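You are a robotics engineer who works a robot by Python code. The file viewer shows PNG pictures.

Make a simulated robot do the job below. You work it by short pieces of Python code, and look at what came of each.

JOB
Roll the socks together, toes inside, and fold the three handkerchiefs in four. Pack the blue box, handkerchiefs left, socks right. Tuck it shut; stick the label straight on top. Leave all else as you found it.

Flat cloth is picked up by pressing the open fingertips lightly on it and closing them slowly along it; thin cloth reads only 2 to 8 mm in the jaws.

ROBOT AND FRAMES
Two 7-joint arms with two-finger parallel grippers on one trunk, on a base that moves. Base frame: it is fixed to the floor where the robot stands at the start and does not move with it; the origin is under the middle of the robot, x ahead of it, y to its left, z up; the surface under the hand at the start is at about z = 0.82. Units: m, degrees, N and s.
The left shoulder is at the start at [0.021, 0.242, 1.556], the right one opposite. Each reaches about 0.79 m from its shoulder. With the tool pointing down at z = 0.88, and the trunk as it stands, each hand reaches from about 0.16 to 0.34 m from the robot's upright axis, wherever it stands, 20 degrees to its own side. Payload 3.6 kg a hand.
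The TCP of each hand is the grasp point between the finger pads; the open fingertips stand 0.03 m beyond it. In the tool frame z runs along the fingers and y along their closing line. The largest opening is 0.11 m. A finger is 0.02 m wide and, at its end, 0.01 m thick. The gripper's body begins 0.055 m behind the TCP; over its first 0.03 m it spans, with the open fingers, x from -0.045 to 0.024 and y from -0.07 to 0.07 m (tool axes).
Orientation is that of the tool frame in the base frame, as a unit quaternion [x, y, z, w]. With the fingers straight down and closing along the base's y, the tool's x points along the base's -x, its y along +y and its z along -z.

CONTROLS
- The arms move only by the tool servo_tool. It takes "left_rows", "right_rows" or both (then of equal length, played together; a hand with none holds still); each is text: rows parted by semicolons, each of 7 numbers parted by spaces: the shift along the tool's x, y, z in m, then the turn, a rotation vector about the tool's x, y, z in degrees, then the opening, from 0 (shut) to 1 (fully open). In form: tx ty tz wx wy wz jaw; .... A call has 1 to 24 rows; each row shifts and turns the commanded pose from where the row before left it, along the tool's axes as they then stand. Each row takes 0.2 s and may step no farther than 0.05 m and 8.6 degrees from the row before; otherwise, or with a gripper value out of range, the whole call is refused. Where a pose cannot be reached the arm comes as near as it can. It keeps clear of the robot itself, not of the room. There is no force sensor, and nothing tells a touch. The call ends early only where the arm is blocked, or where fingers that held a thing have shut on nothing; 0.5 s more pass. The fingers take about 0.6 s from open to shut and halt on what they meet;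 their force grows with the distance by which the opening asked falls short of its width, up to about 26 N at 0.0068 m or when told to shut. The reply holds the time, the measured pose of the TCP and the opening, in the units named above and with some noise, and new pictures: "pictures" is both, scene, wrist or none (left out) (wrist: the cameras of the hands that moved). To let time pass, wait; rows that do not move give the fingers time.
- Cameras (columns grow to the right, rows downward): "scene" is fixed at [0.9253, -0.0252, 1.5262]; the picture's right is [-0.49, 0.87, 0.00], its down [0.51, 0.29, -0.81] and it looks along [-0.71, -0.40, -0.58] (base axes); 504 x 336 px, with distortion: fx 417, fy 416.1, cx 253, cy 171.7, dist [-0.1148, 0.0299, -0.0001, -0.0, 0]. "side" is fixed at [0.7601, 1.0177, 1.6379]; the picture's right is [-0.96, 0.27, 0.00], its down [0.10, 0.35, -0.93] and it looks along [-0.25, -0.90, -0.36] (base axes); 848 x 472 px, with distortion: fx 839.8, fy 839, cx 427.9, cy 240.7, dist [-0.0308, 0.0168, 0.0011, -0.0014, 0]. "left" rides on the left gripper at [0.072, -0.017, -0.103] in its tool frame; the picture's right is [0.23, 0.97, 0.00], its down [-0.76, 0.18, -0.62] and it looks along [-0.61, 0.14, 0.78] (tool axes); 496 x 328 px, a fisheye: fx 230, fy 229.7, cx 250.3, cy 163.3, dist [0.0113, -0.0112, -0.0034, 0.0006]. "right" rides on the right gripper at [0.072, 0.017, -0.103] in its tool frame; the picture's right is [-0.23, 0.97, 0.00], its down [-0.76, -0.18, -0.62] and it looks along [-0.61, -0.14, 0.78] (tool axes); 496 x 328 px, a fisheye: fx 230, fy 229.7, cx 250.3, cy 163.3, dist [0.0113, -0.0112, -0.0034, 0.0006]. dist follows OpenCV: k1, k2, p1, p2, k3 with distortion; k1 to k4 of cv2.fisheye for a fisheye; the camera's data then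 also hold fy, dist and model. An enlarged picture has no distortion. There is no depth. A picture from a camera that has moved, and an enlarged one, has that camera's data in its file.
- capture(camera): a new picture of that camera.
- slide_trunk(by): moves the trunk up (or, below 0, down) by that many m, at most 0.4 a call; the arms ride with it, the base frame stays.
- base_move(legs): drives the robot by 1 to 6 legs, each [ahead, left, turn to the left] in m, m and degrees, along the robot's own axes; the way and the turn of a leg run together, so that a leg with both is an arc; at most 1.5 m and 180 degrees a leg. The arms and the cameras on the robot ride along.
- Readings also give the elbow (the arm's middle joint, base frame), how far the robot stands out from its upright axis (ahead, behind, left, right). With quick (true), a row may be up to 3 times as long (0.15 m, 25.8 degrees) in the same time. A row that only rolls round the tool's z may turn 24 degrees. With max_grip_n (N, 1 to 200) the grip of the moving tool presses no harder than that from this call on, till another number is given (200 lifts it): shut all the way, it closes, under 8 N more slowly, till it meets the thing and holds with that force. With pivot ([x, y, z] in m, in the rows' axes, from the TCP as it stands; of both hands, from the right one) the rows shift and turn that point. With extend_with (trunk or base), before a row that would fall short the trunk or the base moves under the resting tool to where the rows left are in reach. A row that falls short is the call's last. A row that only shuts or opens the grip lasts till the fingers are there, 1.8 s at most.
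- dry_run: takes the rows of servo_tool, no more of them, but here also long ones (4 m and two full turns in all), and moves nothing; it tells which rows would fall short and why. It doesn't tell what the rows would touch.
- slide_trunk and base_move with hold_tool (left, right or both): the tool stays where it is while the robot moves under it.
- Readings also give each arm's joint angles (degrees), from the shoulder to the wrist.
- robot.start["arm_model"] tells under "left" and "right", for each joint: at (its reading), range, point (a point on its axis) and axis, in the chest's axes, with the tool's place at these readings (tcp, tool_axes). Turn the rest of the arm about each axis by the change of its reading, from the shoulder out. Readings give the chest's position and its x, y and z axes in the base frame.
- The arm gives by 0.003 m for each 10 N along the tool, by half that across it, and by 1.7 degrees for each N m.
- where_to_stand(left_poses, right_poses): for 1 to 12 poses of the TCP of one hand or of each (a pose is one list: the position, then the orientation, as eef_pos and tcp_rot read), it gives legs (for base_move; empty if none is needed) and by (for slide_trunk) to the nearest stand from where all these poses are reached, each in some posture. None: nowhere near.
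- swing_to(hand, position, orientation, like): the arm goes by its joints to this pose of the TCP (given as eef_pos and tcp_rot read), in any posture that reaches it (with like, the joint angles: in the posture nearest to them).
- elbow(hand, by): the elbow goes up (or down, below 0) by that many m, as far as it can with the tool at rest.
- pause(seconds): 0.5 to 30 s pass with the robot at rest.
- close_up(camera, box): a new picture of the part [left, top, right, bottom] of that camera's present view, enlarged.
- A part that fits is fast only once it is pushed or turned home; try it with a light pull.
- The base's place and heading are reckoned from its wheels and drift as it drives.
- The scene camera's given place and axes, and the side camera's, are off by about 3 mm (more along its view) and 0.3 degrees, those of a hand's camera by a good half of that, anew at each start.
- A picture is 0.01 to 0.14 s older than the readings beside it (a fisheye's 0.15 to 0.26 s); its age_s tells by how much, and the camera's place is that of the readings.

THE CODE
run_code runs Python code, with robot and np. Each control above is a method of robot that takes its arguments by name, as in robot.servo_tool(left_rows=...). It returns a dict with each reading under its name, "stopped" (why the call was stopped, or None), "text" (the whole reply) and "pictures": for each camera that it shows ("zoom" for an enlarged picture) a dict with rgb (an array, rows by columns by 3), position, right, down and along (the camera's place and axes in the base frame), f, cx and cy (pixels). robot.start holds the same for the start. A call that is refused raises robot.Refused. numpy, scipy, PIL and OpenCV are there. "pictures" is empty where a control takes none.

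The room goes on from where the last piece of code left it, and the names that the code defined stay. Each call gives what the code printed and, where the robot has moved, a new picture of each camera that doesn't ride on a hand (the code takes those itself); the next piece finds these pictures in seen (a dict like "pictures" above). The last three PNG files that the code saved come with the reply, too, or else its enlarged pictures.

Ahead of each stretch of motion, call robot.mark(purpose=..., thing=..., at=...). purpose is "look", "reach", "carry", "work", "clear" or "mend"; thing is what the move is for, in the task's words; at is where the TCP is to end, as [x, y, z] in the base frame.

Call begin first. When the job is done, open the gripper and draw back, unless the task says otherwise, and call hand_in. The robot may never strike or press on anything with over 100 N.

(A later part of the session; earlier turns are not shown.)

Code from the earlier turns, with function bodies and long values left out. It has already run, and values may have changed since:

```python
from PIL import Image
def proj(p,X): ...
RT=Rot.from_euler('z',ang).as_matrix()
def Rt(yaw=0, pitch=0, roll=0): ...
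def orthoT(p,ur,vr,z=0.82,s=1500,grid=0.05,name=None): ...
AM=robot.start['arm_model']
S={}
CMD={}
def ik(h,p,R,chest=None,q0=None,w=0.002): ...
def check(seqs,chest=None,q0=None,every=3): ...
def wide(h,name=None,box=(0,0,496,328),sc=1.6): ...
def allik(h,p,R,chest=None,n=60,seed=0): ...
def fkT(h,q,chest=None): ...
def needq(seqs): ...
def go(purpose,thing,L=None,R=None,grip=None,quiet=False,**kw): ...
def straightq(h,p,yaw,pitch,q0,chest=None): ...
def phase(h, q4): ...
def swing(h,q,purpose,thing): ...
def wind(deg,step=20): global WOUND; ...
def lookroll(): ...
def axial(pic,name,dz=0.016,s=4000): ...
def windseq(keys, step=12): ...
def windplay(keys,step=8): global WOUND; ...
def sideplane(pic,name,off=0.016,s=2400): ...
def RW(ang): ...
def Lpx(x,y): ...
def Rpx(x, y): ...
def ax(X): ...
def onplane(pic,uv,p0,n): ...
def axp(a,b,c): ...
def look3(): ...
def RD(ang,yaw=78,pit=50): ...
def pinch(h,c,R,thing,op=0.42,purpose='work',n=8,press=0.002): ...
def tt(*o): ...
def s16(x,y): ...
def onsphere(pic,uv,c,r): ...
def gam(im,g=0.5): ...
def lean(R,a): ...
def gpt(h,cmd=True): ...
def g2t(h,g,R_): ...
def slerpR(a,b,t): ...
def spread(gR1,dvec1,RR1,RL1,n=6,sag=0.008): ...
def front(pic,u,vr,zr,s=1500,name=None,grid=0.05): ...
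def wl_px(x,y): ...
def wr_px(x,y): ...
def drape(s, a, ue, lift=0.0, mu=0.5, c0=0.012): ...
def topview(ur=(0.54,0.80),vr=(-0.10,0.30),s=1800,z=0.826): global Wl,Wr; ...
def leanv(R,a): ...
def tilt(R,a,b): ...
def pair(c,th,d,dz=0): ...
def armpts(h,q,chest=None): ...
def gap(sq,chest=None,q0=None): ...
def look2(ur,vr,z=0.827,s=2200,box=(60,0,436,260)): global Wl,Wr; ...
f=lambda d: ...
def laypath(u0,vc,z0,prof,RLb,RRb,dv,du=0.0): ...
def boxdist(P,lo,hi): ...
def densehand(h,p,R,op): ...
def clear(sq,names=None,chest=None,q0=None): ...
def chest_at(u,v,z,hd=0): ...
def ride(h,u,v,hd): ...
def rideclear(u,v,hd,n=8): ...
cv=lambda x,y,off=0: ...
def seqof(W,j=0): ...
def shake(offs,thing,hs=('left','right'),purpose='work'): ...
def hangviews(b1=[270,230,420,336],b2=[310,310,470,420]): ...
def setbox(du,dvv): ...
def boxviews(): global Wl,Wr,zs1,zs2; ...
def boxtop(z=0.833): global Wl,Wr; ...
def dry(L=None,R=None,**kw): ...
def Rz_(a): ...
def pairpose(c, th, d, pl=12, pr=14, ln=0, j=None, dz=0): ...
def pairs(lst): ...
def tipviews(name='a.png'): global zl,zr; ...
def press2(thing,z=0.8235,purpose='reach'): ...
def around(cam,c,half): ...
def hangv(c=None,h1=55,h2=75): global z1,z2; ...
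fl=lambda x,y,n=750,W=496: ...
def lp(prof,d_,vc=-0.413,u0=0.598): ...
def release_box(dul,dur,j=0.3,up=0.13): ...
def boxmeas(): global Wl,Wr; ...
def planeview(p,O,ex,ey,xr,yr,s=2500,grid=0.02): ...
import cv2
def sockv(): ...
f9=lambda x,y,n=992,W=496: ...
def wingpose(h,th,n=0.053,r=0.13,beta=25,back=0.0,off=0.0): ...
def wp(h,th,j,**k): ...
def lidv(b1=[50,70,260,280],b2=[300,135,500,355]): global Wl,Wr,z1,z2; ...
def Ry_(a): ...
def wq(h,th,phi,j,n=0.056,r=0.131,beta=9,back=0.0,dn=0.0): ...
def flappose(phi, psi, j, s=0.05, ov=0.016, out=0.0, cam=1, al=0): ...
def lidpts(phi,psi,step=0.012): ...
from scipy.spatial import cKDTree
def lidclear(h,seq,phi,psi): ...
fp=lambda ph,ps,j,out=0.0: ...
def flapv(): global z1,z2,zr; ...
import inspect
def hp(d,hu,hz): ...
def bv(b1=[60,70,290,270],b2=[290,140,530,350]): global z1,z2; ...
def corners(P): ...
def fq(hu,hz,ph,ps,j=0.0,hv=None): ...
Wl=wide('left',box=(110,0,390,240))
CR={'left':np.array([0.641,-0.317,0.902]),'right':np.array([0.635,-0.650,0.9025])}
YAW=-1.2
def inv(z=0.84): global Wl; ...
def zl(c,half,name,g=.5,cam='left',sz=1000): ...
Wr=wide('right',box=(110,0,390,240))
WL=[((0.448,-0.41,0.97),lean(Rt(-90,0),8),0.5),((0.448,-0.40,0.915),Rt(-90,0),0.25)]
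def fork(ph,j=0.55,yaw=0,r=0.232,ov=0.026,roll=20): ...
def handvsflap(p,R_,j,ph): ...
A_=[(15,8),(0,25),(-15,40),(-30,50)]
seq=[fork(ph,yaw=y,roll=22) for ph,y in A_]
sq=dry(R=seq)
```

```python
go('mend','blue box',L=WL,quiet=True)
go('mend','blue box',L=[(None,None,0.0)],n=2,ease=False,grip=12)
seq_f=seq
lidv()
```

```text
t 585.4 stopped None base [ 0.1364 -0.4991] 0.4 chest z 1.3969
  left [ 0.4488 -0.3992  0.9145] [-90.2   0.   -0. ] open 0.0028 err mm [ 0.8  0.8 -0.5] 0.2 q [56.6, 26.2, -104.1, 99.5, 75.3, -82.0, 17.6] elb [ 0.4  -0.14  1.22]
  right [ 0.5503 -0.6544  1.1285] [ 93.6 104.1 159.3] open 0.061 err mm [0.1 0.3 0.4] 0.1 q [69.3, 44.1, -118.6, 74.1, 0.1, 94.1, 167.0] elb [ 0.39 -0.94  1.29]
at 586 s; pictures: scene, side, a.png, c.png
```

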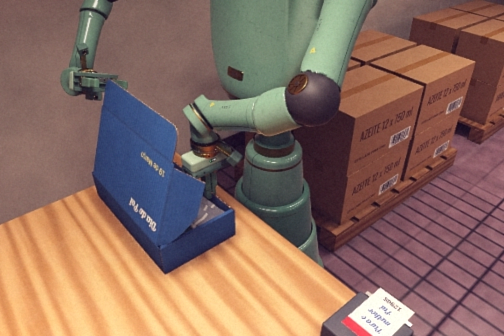

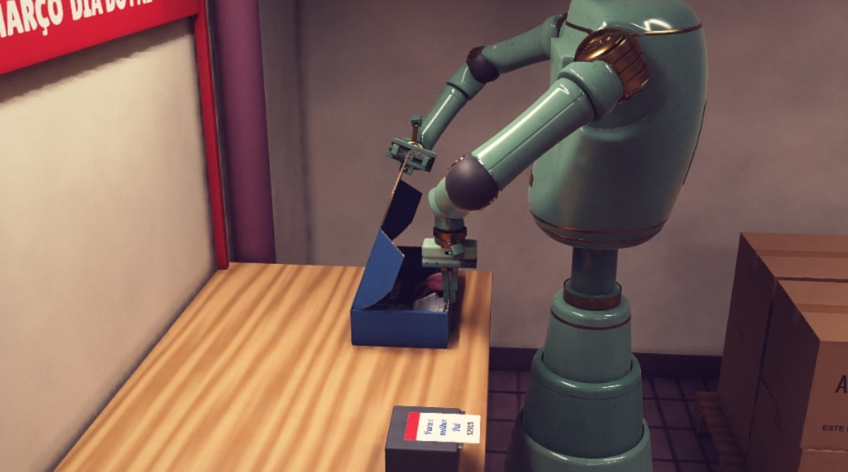

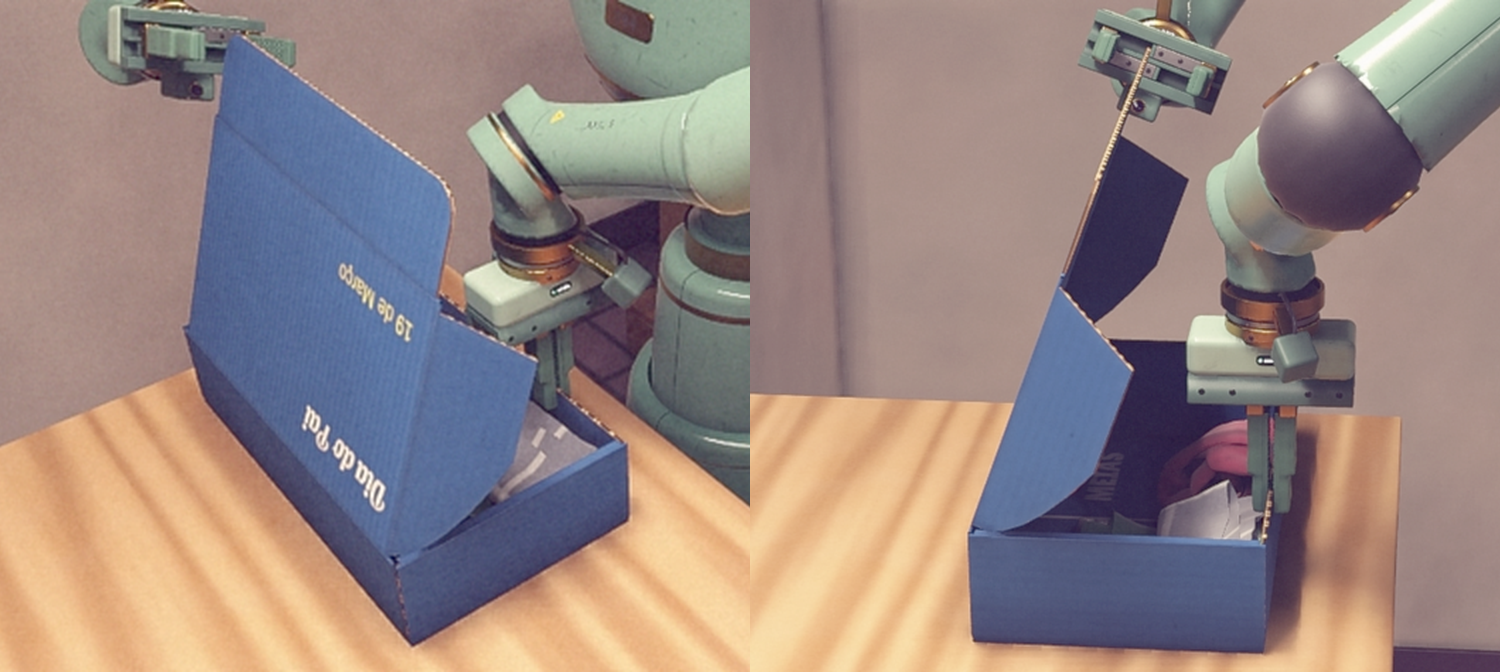

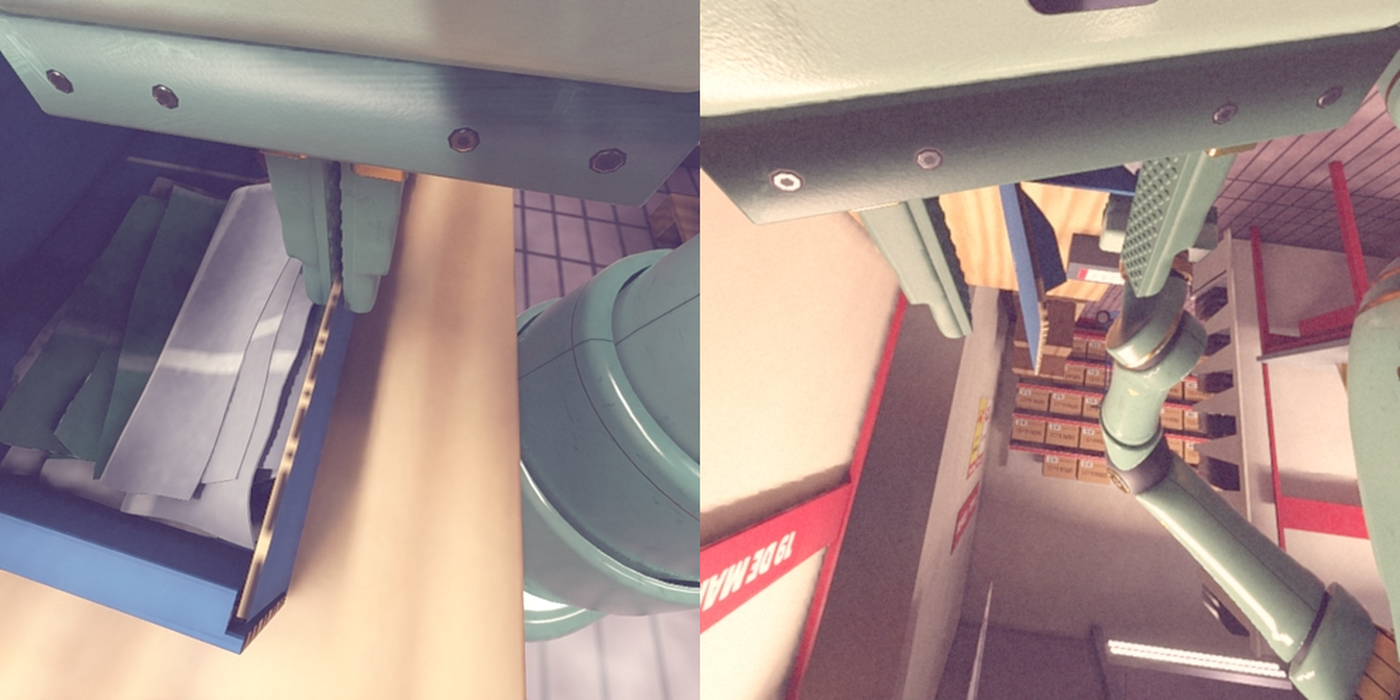

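```python
A_=[(15,8),(0,25),(-15,40),(-26,48),(-35,52)]
seq=[fork(ph,yaw=y,roll=22) for ph,y in A_]
go('mend','blue box lid',R=seq,vmax=0.03,quiet=True)
pb=fork(-12,yaw=55,roll=22);pb=(pb[0]+[-0.01,-0.015,0],pb[1],pb[2])
go('mend','blue box lid',R=[pb],vmax=0.03)
lidv([20,50,260,280],[270,135,500,355])
```

```text
t 589.7 stopped None base [ 0.1365 -0.4991] 0.4 chest z 1.3978
  left [ 0.4481 -0.399   0.915 ] [-90.1   0.2   0. ] open 0.0028 err mm [ 0.1  1.  -0. ] 0.2 q [56.5, 26.3, -104.2, 99.5, 75.1, -81.8, 17.6] elb [ 0.4  -0.14  1.22]
  right [ 0.661  -0.6762  1.1431] [ 39.7 103.5 157.3] open 0.061 err mm [0.2 0.1 0.2] 0.4 q [51.8, 50.4, -91.2, 90.3, 60.1, 51.9, 132.8] elb [ 0.34 -0.96  1.26]
at 590 s; pictures: scene, side, a.png, c.png
```

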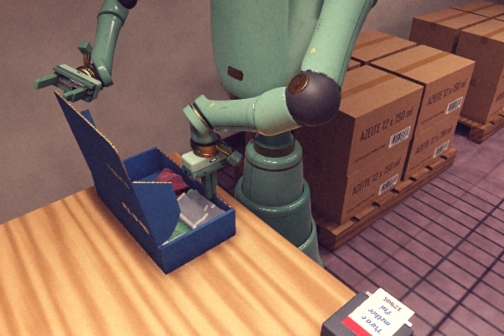

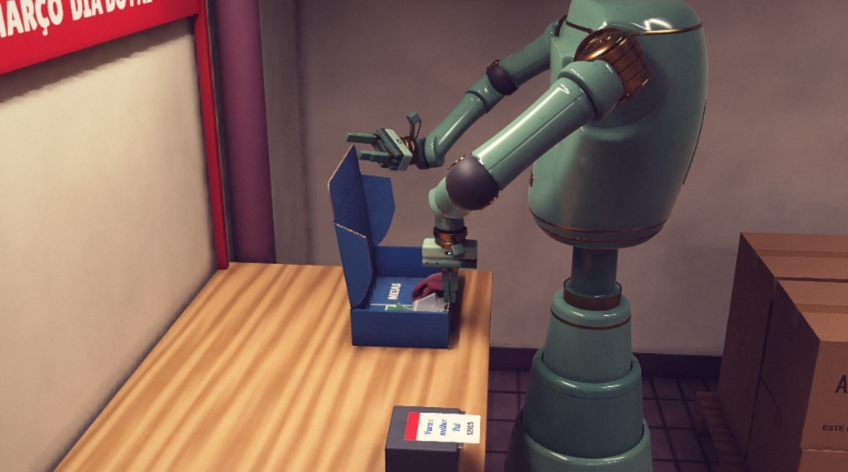

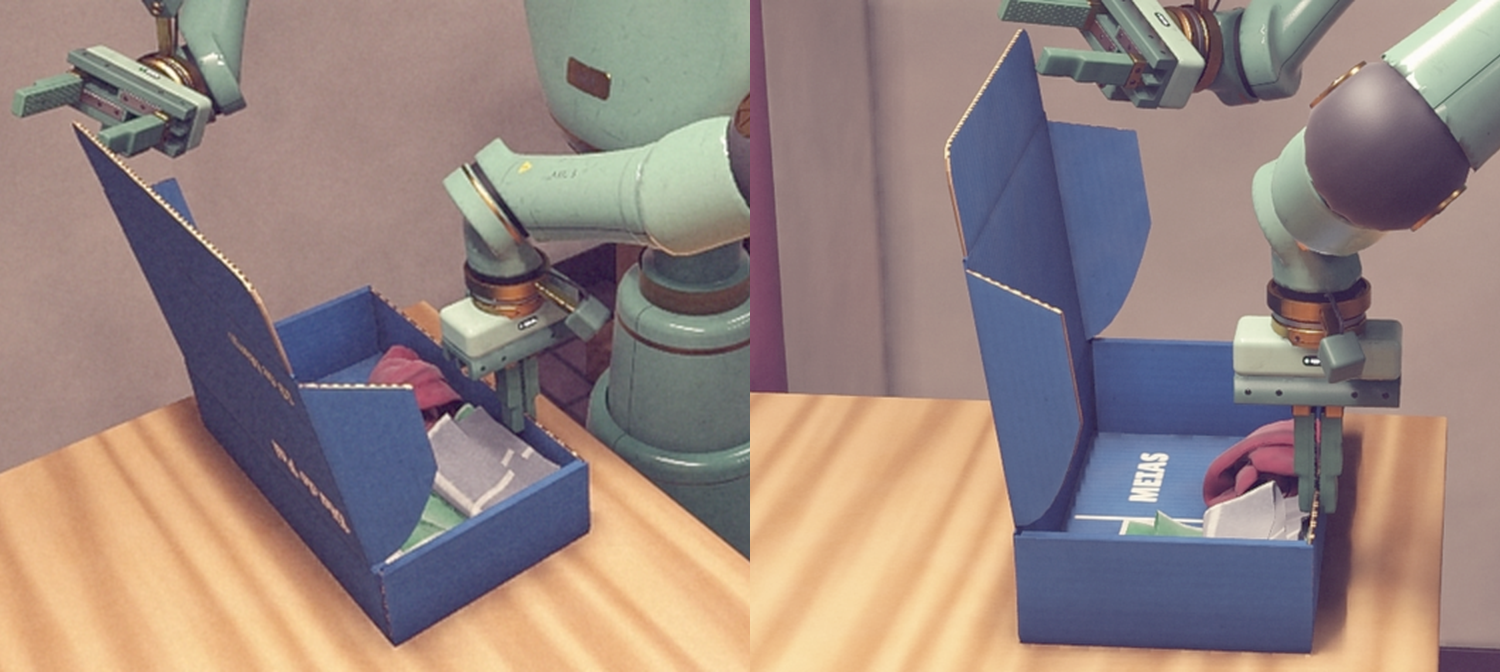

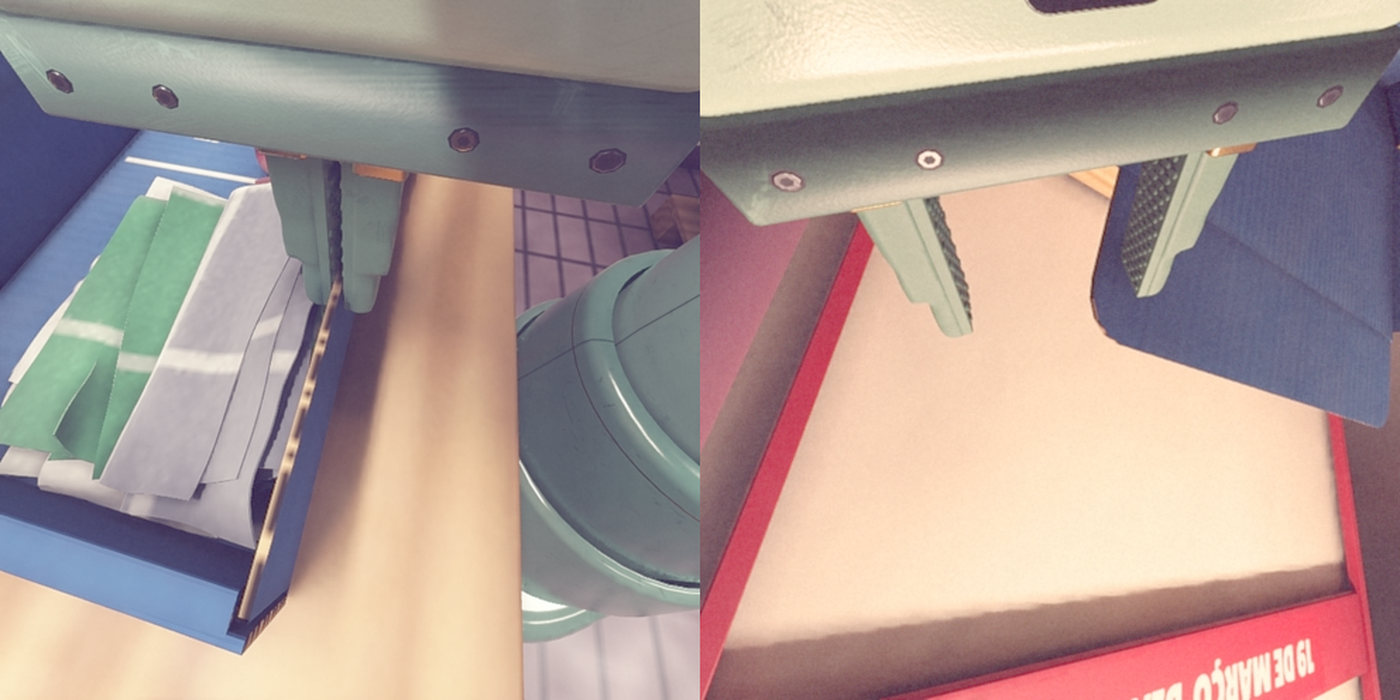

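```python
q0=np.array(S['right_joint angles'])
pt,Rt_=np.array([0.49,-0.57,1.03]),Rt(90,5)
q1,e,el=ik('right',pt,Rt_,None,[55,35,-95,115,75,-90,10]);print(np.round(q1),e)
T=cKDTree(lidpts(-13,0))
for t in np.linspace(0,1,11):
    q=q0+(q1-q0)*t;p,R_=fkT('right',q)[:2];print(np.round(p,3),np.round(R_[:,2],2),round(T.query(densehand('right',p,R_,0.06))[0].min(),3))
```

```text
[ 63.  30. -90. 108.  91. -95.  19.] 2.606282859993541e-05
[ 0.661 -0.676  1.143] [0.75 0.62 0.23] 0.021
[ 0.654 -0.635  1.121] [0.7  0.71 0.07] 0.003
[ 0.642 -0.6    1.099] [ 0.62  0.77 -0.1 ] 0.006
[ 0.623 -0.571  1.078] [ 0.53  0.81 -0.27] 0.008
[ 0.601 -0.549  1.059] [ 0.41  0.8  -0.43] 0.009
[ 0.576 -0.536  1.043] [ 0.29  0.76 -0.58] 0.022
[ 0.551 -0.531  1.031] [ 0.18  0.68 -0.71] 0.026
[ 0.528 -0.533  1.023] [ 0.08  0.56 -0.82] 0.034
[ 0.509 -0.542  1.02 ] [ 0.02  0.42 -0.91] 0.051
[ 0.496 -0.555  1.022] [-0.01  0.26 -0.97] 0.056
[ 0.49 -0.57  1.03] [ 0.    0.09 -1.  ] 0.066
at 590 s; pictures: none, as the robot has not moved
```

```python
pa,Ra=np.array([0.55,-0.68,1.16]),Rz_(-15)@CMD['right'][1]
qa,e,el=ik('right',pa,Ra);print(np.round(qa),e)
WLk=[(None,None,0.3),((0.452,-0.39,0.96),None,0.6),((0.485,-0.375,1.0),lean(Rt(-90,8),-8),1.0)]
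sq=dry(L=WLk,R=[(pa,Ra,0.75)]);gap(sq);print(lidclear('left',sq['left'],-13,0))
qL=check({'left':sq['left']},every=0)['left']
AL=np.r_[armpts('left',qL,None)[0]];HL=densehand('left',*sq['left'][-1][:2],0.11)
for t in np.linspace(0,1,11):
    q=qa+(q1-qa)*t;p,R_=fkT('right',q)[:2];H=densehand('right',p,R_,0.083)
    print(np.round(p,3),np.round(R_[:,2],2),round(T.query(H)[0].min(),3),round(cKDTree(HL).query(H)[0].min(),3),round(cKDTree(AL).query(H)[0].min()-0.05,3))
```

```text
[ 33.  59. -83. 119.  77.  65.  89.] 1.5717477404427824e-05
every row is in reach
gaps arm-arm, arm-hand, hand-hand [0.259 0.213 0.221] [2 2 2]
[0.01  0.03  0.052 0.062 0.046]
left worst 0.0002
[ 0.55 -0.68  1.16] [0.88 0.4  0.24] 0.085 0.221 0.218
[ 0.545 -0.626  1.152] [0.78 0.6  0.17] 0.089 0.167 0.166
[ 0.532 -0.579  1.139] [0.64 0.77 0.06] 0.084 0.124 0.127
[ 0.515 -0.542  1.121] [ 0.48  0.87 -0.07] 0.092 0.096 0.109
[ 0.497 -0.516  1.101] [ 0.31  0.92 -0.22] 0.101 0.077 0.072
[ 0.479 -0.502  1.08 ] [ 0.16  0.91 -0.39] 0.107 0.049 0.051
[ 0.465 -0.499  1.059] [ 0.03  0.83 -0.56] 0.095 0.041 0.058
[ 0.458 -0.508  1.041] [-0.06  0.69 -0.72] 0.087 0.058 0.088
[ 0.46  -0.524  1.029] [-0.09  0.51 -0.85] 0.087 0.091 0.108
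[ 0.47  -0.546  1.024] [-0.07  0.31 -0.95] 0.076 0.107 0.116
[ 0.49 -0.57  1.03] [ 0.    0.09 -1.  ] 0.066 0.119 0.125
at 590 s; pictures: scene, side
```

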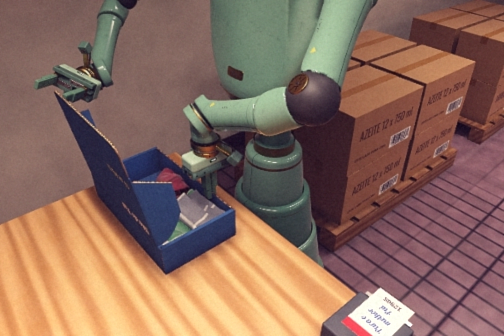

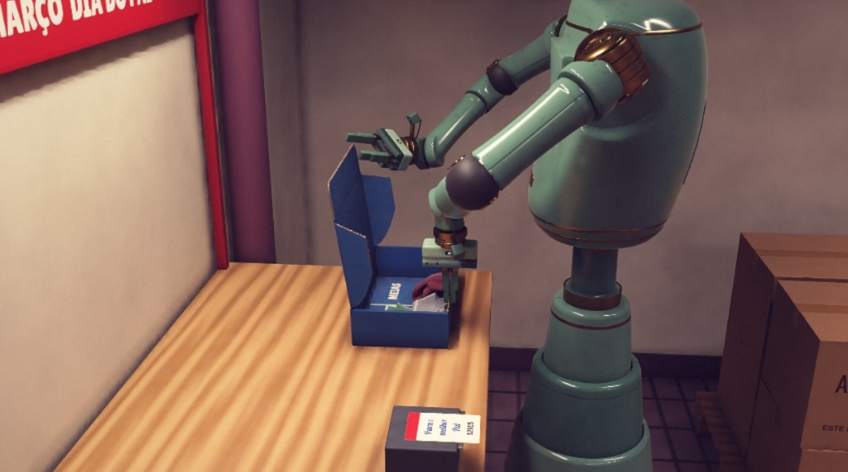

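```python
WLk=[(None,None,0.25),((0.452,-0.39,0.96),None,0.6),((0.485,-0.365,1.0),lean(Rt(-90,8),-8),1.0)]
go('mend','handkerchiefs',L=WLk,R=[(pa,Ra,0.75)],grip=200,quiet=True)
swing('right',q1,'mend','socks')
def inv2(z=0.84,ur=(0.42,0.66),vr=(-0.68,-0.28)):
    global Wl,Wr
    Wl=wide('left',box=(110,0,390,230));Wr=wide('right',box=(110,0,390,230))
    Image.fromarray(np.hstack([gam(Wl['rgb'][::-1,::-1],.7),gam(Wr['rgb'][::-1,::-1],.7)])).resize((1800,900),Image.LANCZOS).save('c.png')
    Image.fromarray(np.vstack([gam(orthoT(W,ur,vr,z=z,s=3000,grid=0.02),.7) for W in(Wl,Wr)])).save('b.png')
inv2()
```

```text
t 594.7 stopped None base [ 0.1365 -0.4991] 0.4 chest z 1.3971
  left [ 0.4851 -0.3645  1.    ] [-133.    11.1  -43.6] open 0.11 err mm [ 0.1  0.5 -0. ] 0.4 q [66.2, 37.4, -97.8, 104.7, 97.4, -81.1, 2.6] elb [ 0.4  -0.09  1.28]
  right [ 0.4904 -0.5705  1.0291] [92.5  4.9  2.3] open 0.083 err mm [ 0.3 -0.3 -0.2] 0.4 q [63.4, 29.5, -90.8, 108.3, 91.8, -94.9, 19.1] elb [ 0.42 -0.86  1.26]
at 595 s; pictures: scene, side, c.png, b.png
```

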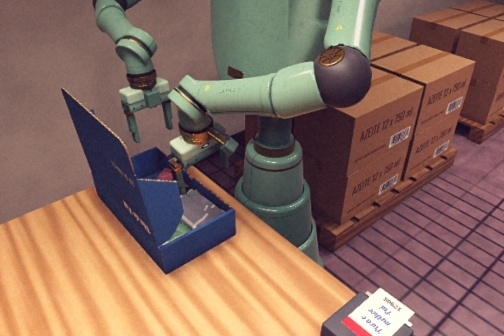

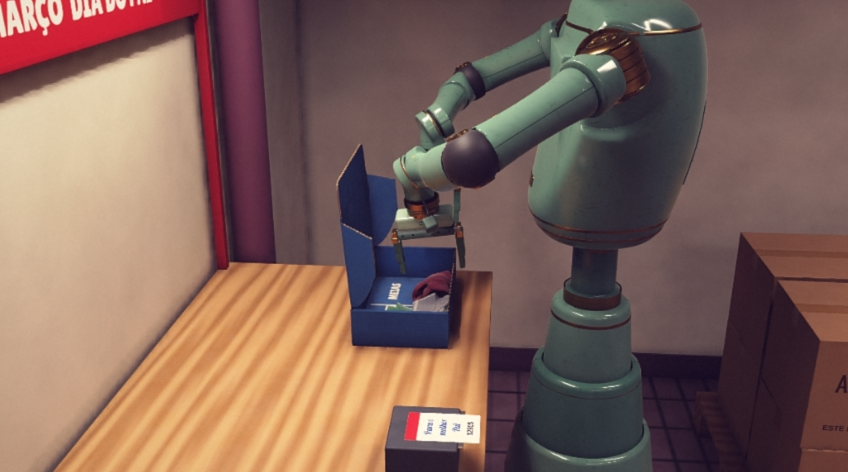

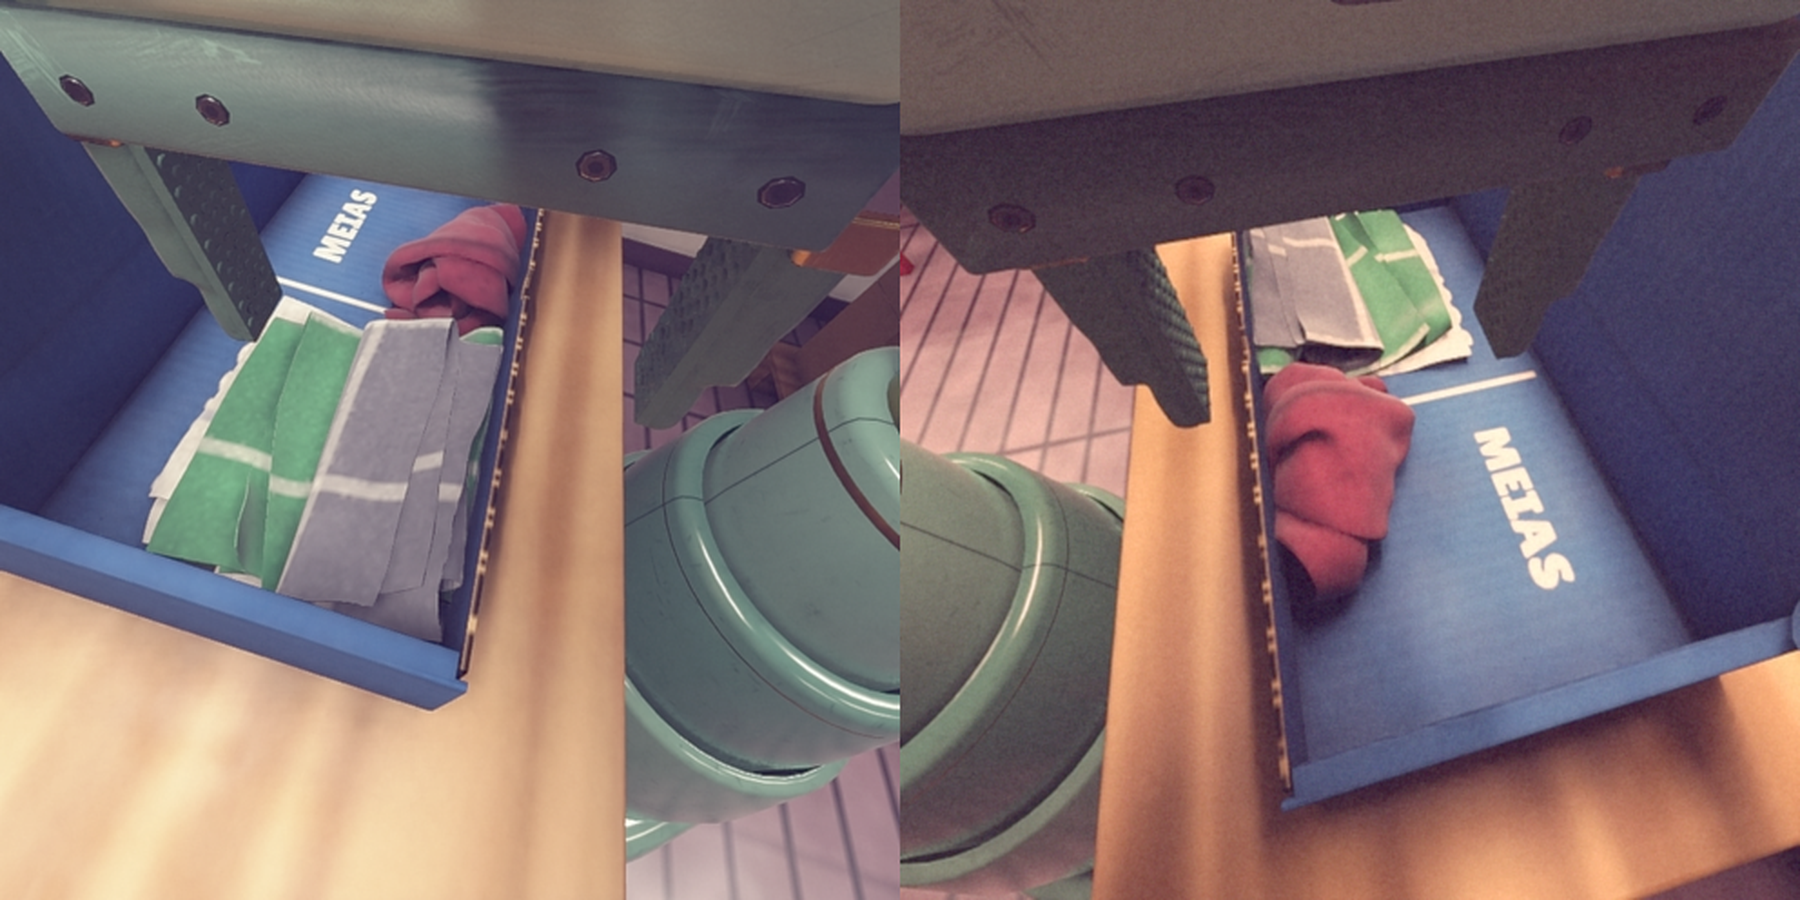

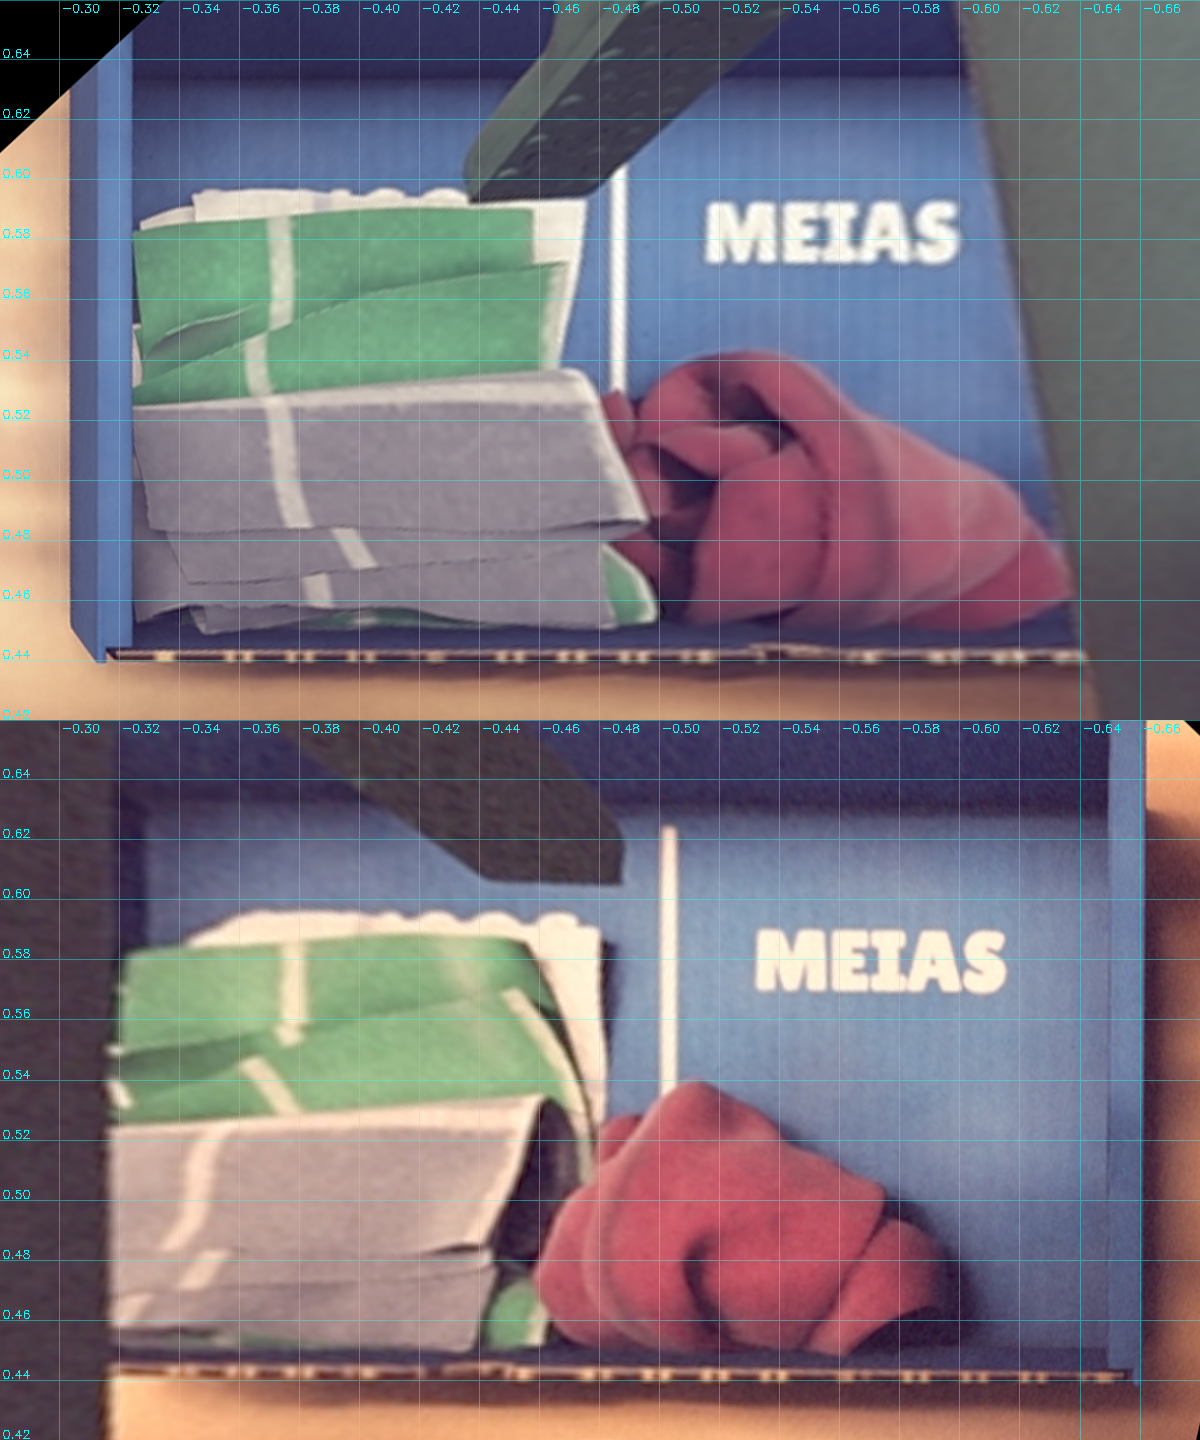

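```python
za=zl([0.51,-0.47,0.845],36,'a.png',.6,'right',1100);zb=zl([0.48,-0.40,0.85],60,'b.png',.6,'left',1100);zc=zl([0.49,-0.42,0.86],28,'c.png',.6,'scene',1400)
```

```text
at 595 s; pictures: a.png, b.png, c.png
```

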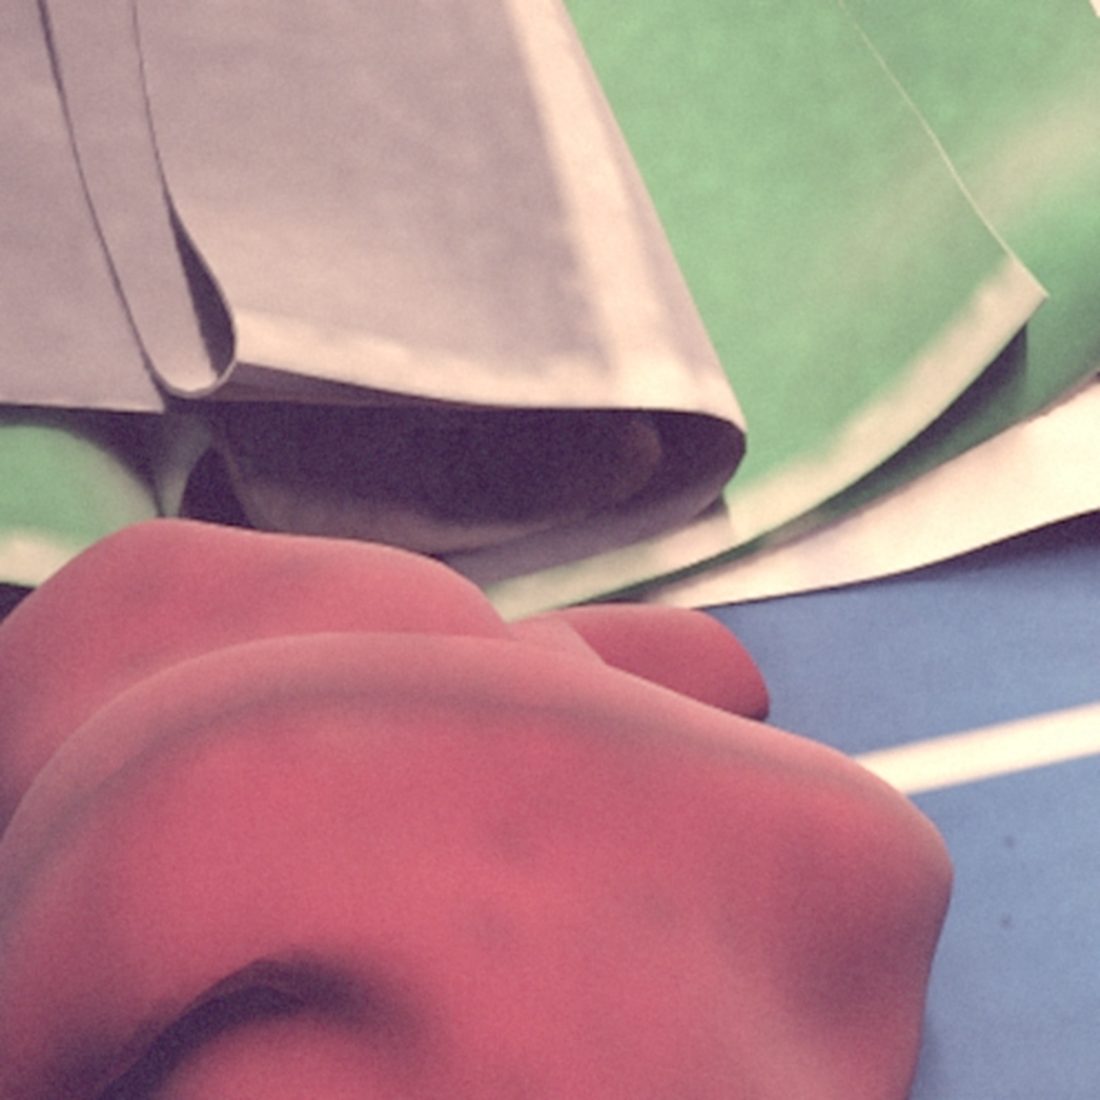

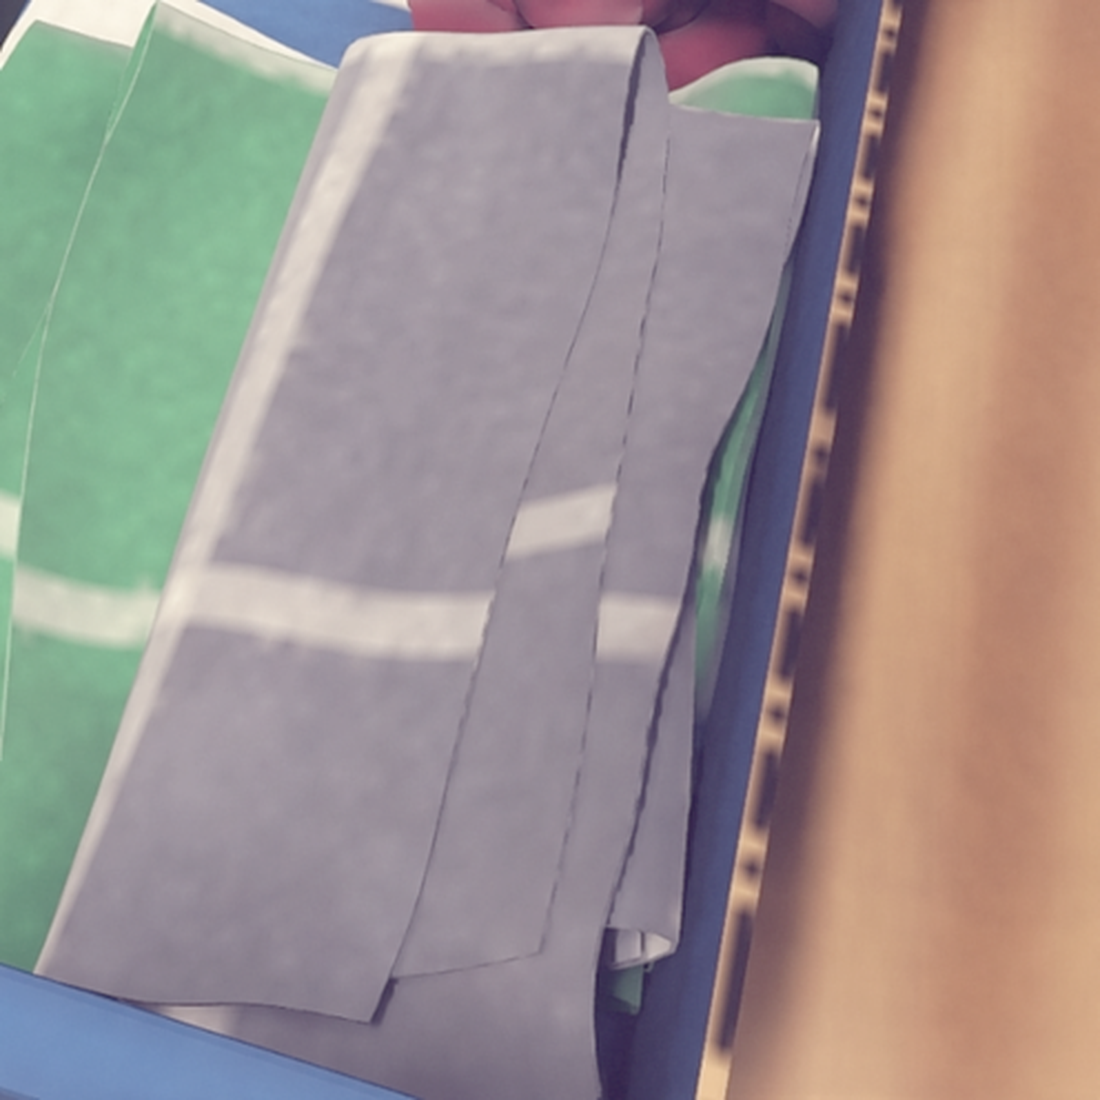

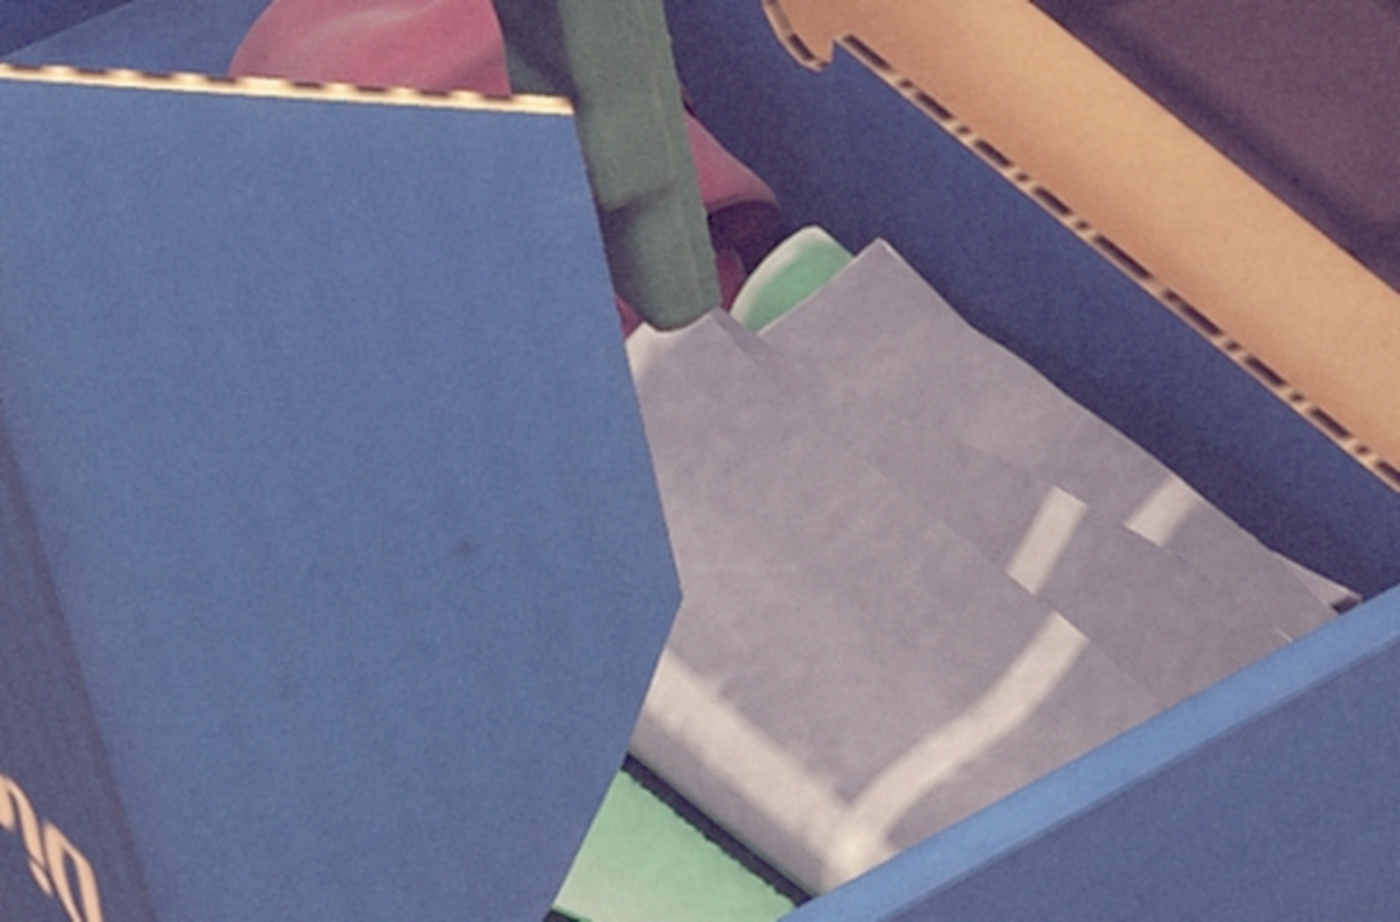

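```python
za=zl([0.49,-0.54,0.85],45,'a.png',.7,'right',1000);zb=zl([0.49,-0.54,0.85],36,'b.png',.7,'left',1000);zc=zl([0.49,-0.52,0.86],28,'c.png',.6,'side',1400)
# silhouette carving of the roll
def redmask(z):
    a=z['rgb'].astype(float);return (a[...,0]>1.45*a[...,1])&(a[...,0]>1.15*a[...,2])&(a[...,0]>25)
G=np.stack(np.meshgrid(np.arange(0.45,0.56,0.003),np.arange(-0.63,-0.45,0.003),np.arange(0.827,0.90,0.003),indexing='ij'),-1).reshape(-1,3)
ok=np.ones(len(G),bool)
for z in(za,zb):
    m=cv2.morphologyEx(redmask(z).astype(np.uint8),cv2.MORPH_CLOSE,np.ones((15,15)));uv=np.round(proj(z,G@RT.T)).astype(int)
    ins=(uv[:,0]>=0)&(uv[:,0]<m.shape[1])&(uv[:,1]>=0)&(uv[:,1]<m.shape[0]);v=np.zeros(len(G),bool);v[ins]=m[uv[ins,1],uv[ins,0]]>0;ok&=v
Q=G[ok];print(Q.min(0),Q.max(0))
for v in np.arange(-0.47,-0.62,-0.012):
    s=Q[abs(Q[:,1]-v)<0.003]
    if len(s): print(round(v,3),s[:,0].min().round(3),s[:,0].max().round(3),s[:,2].min().round(3),s[:,2].max().round(3))
```

```text
[ 0.45  -0.597  0.827] [ 0.537 -0.474  0.899]
-0.482 0.459 0.528 0.836 0.875
-0.494 0.45 0.531 0.827 0.899
-0.506 0.456 0.534 0.827 0.899
-0.518 0.456 0.537 0.827 0.899
-0.53 0.453 0.531 0.827 0.899
-0.542 0.456 0.525 0.827 0.899
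-0.554 0.456 0.513 0.827 0.899
-0.566 0.453 0.507 0.827 0.89
-0.578 0.456 0.504 0.827 0.881
-0.59 0.465 0.489 0.827 0.872
at 595 s; pictures: a.png, b.png, c.png
```

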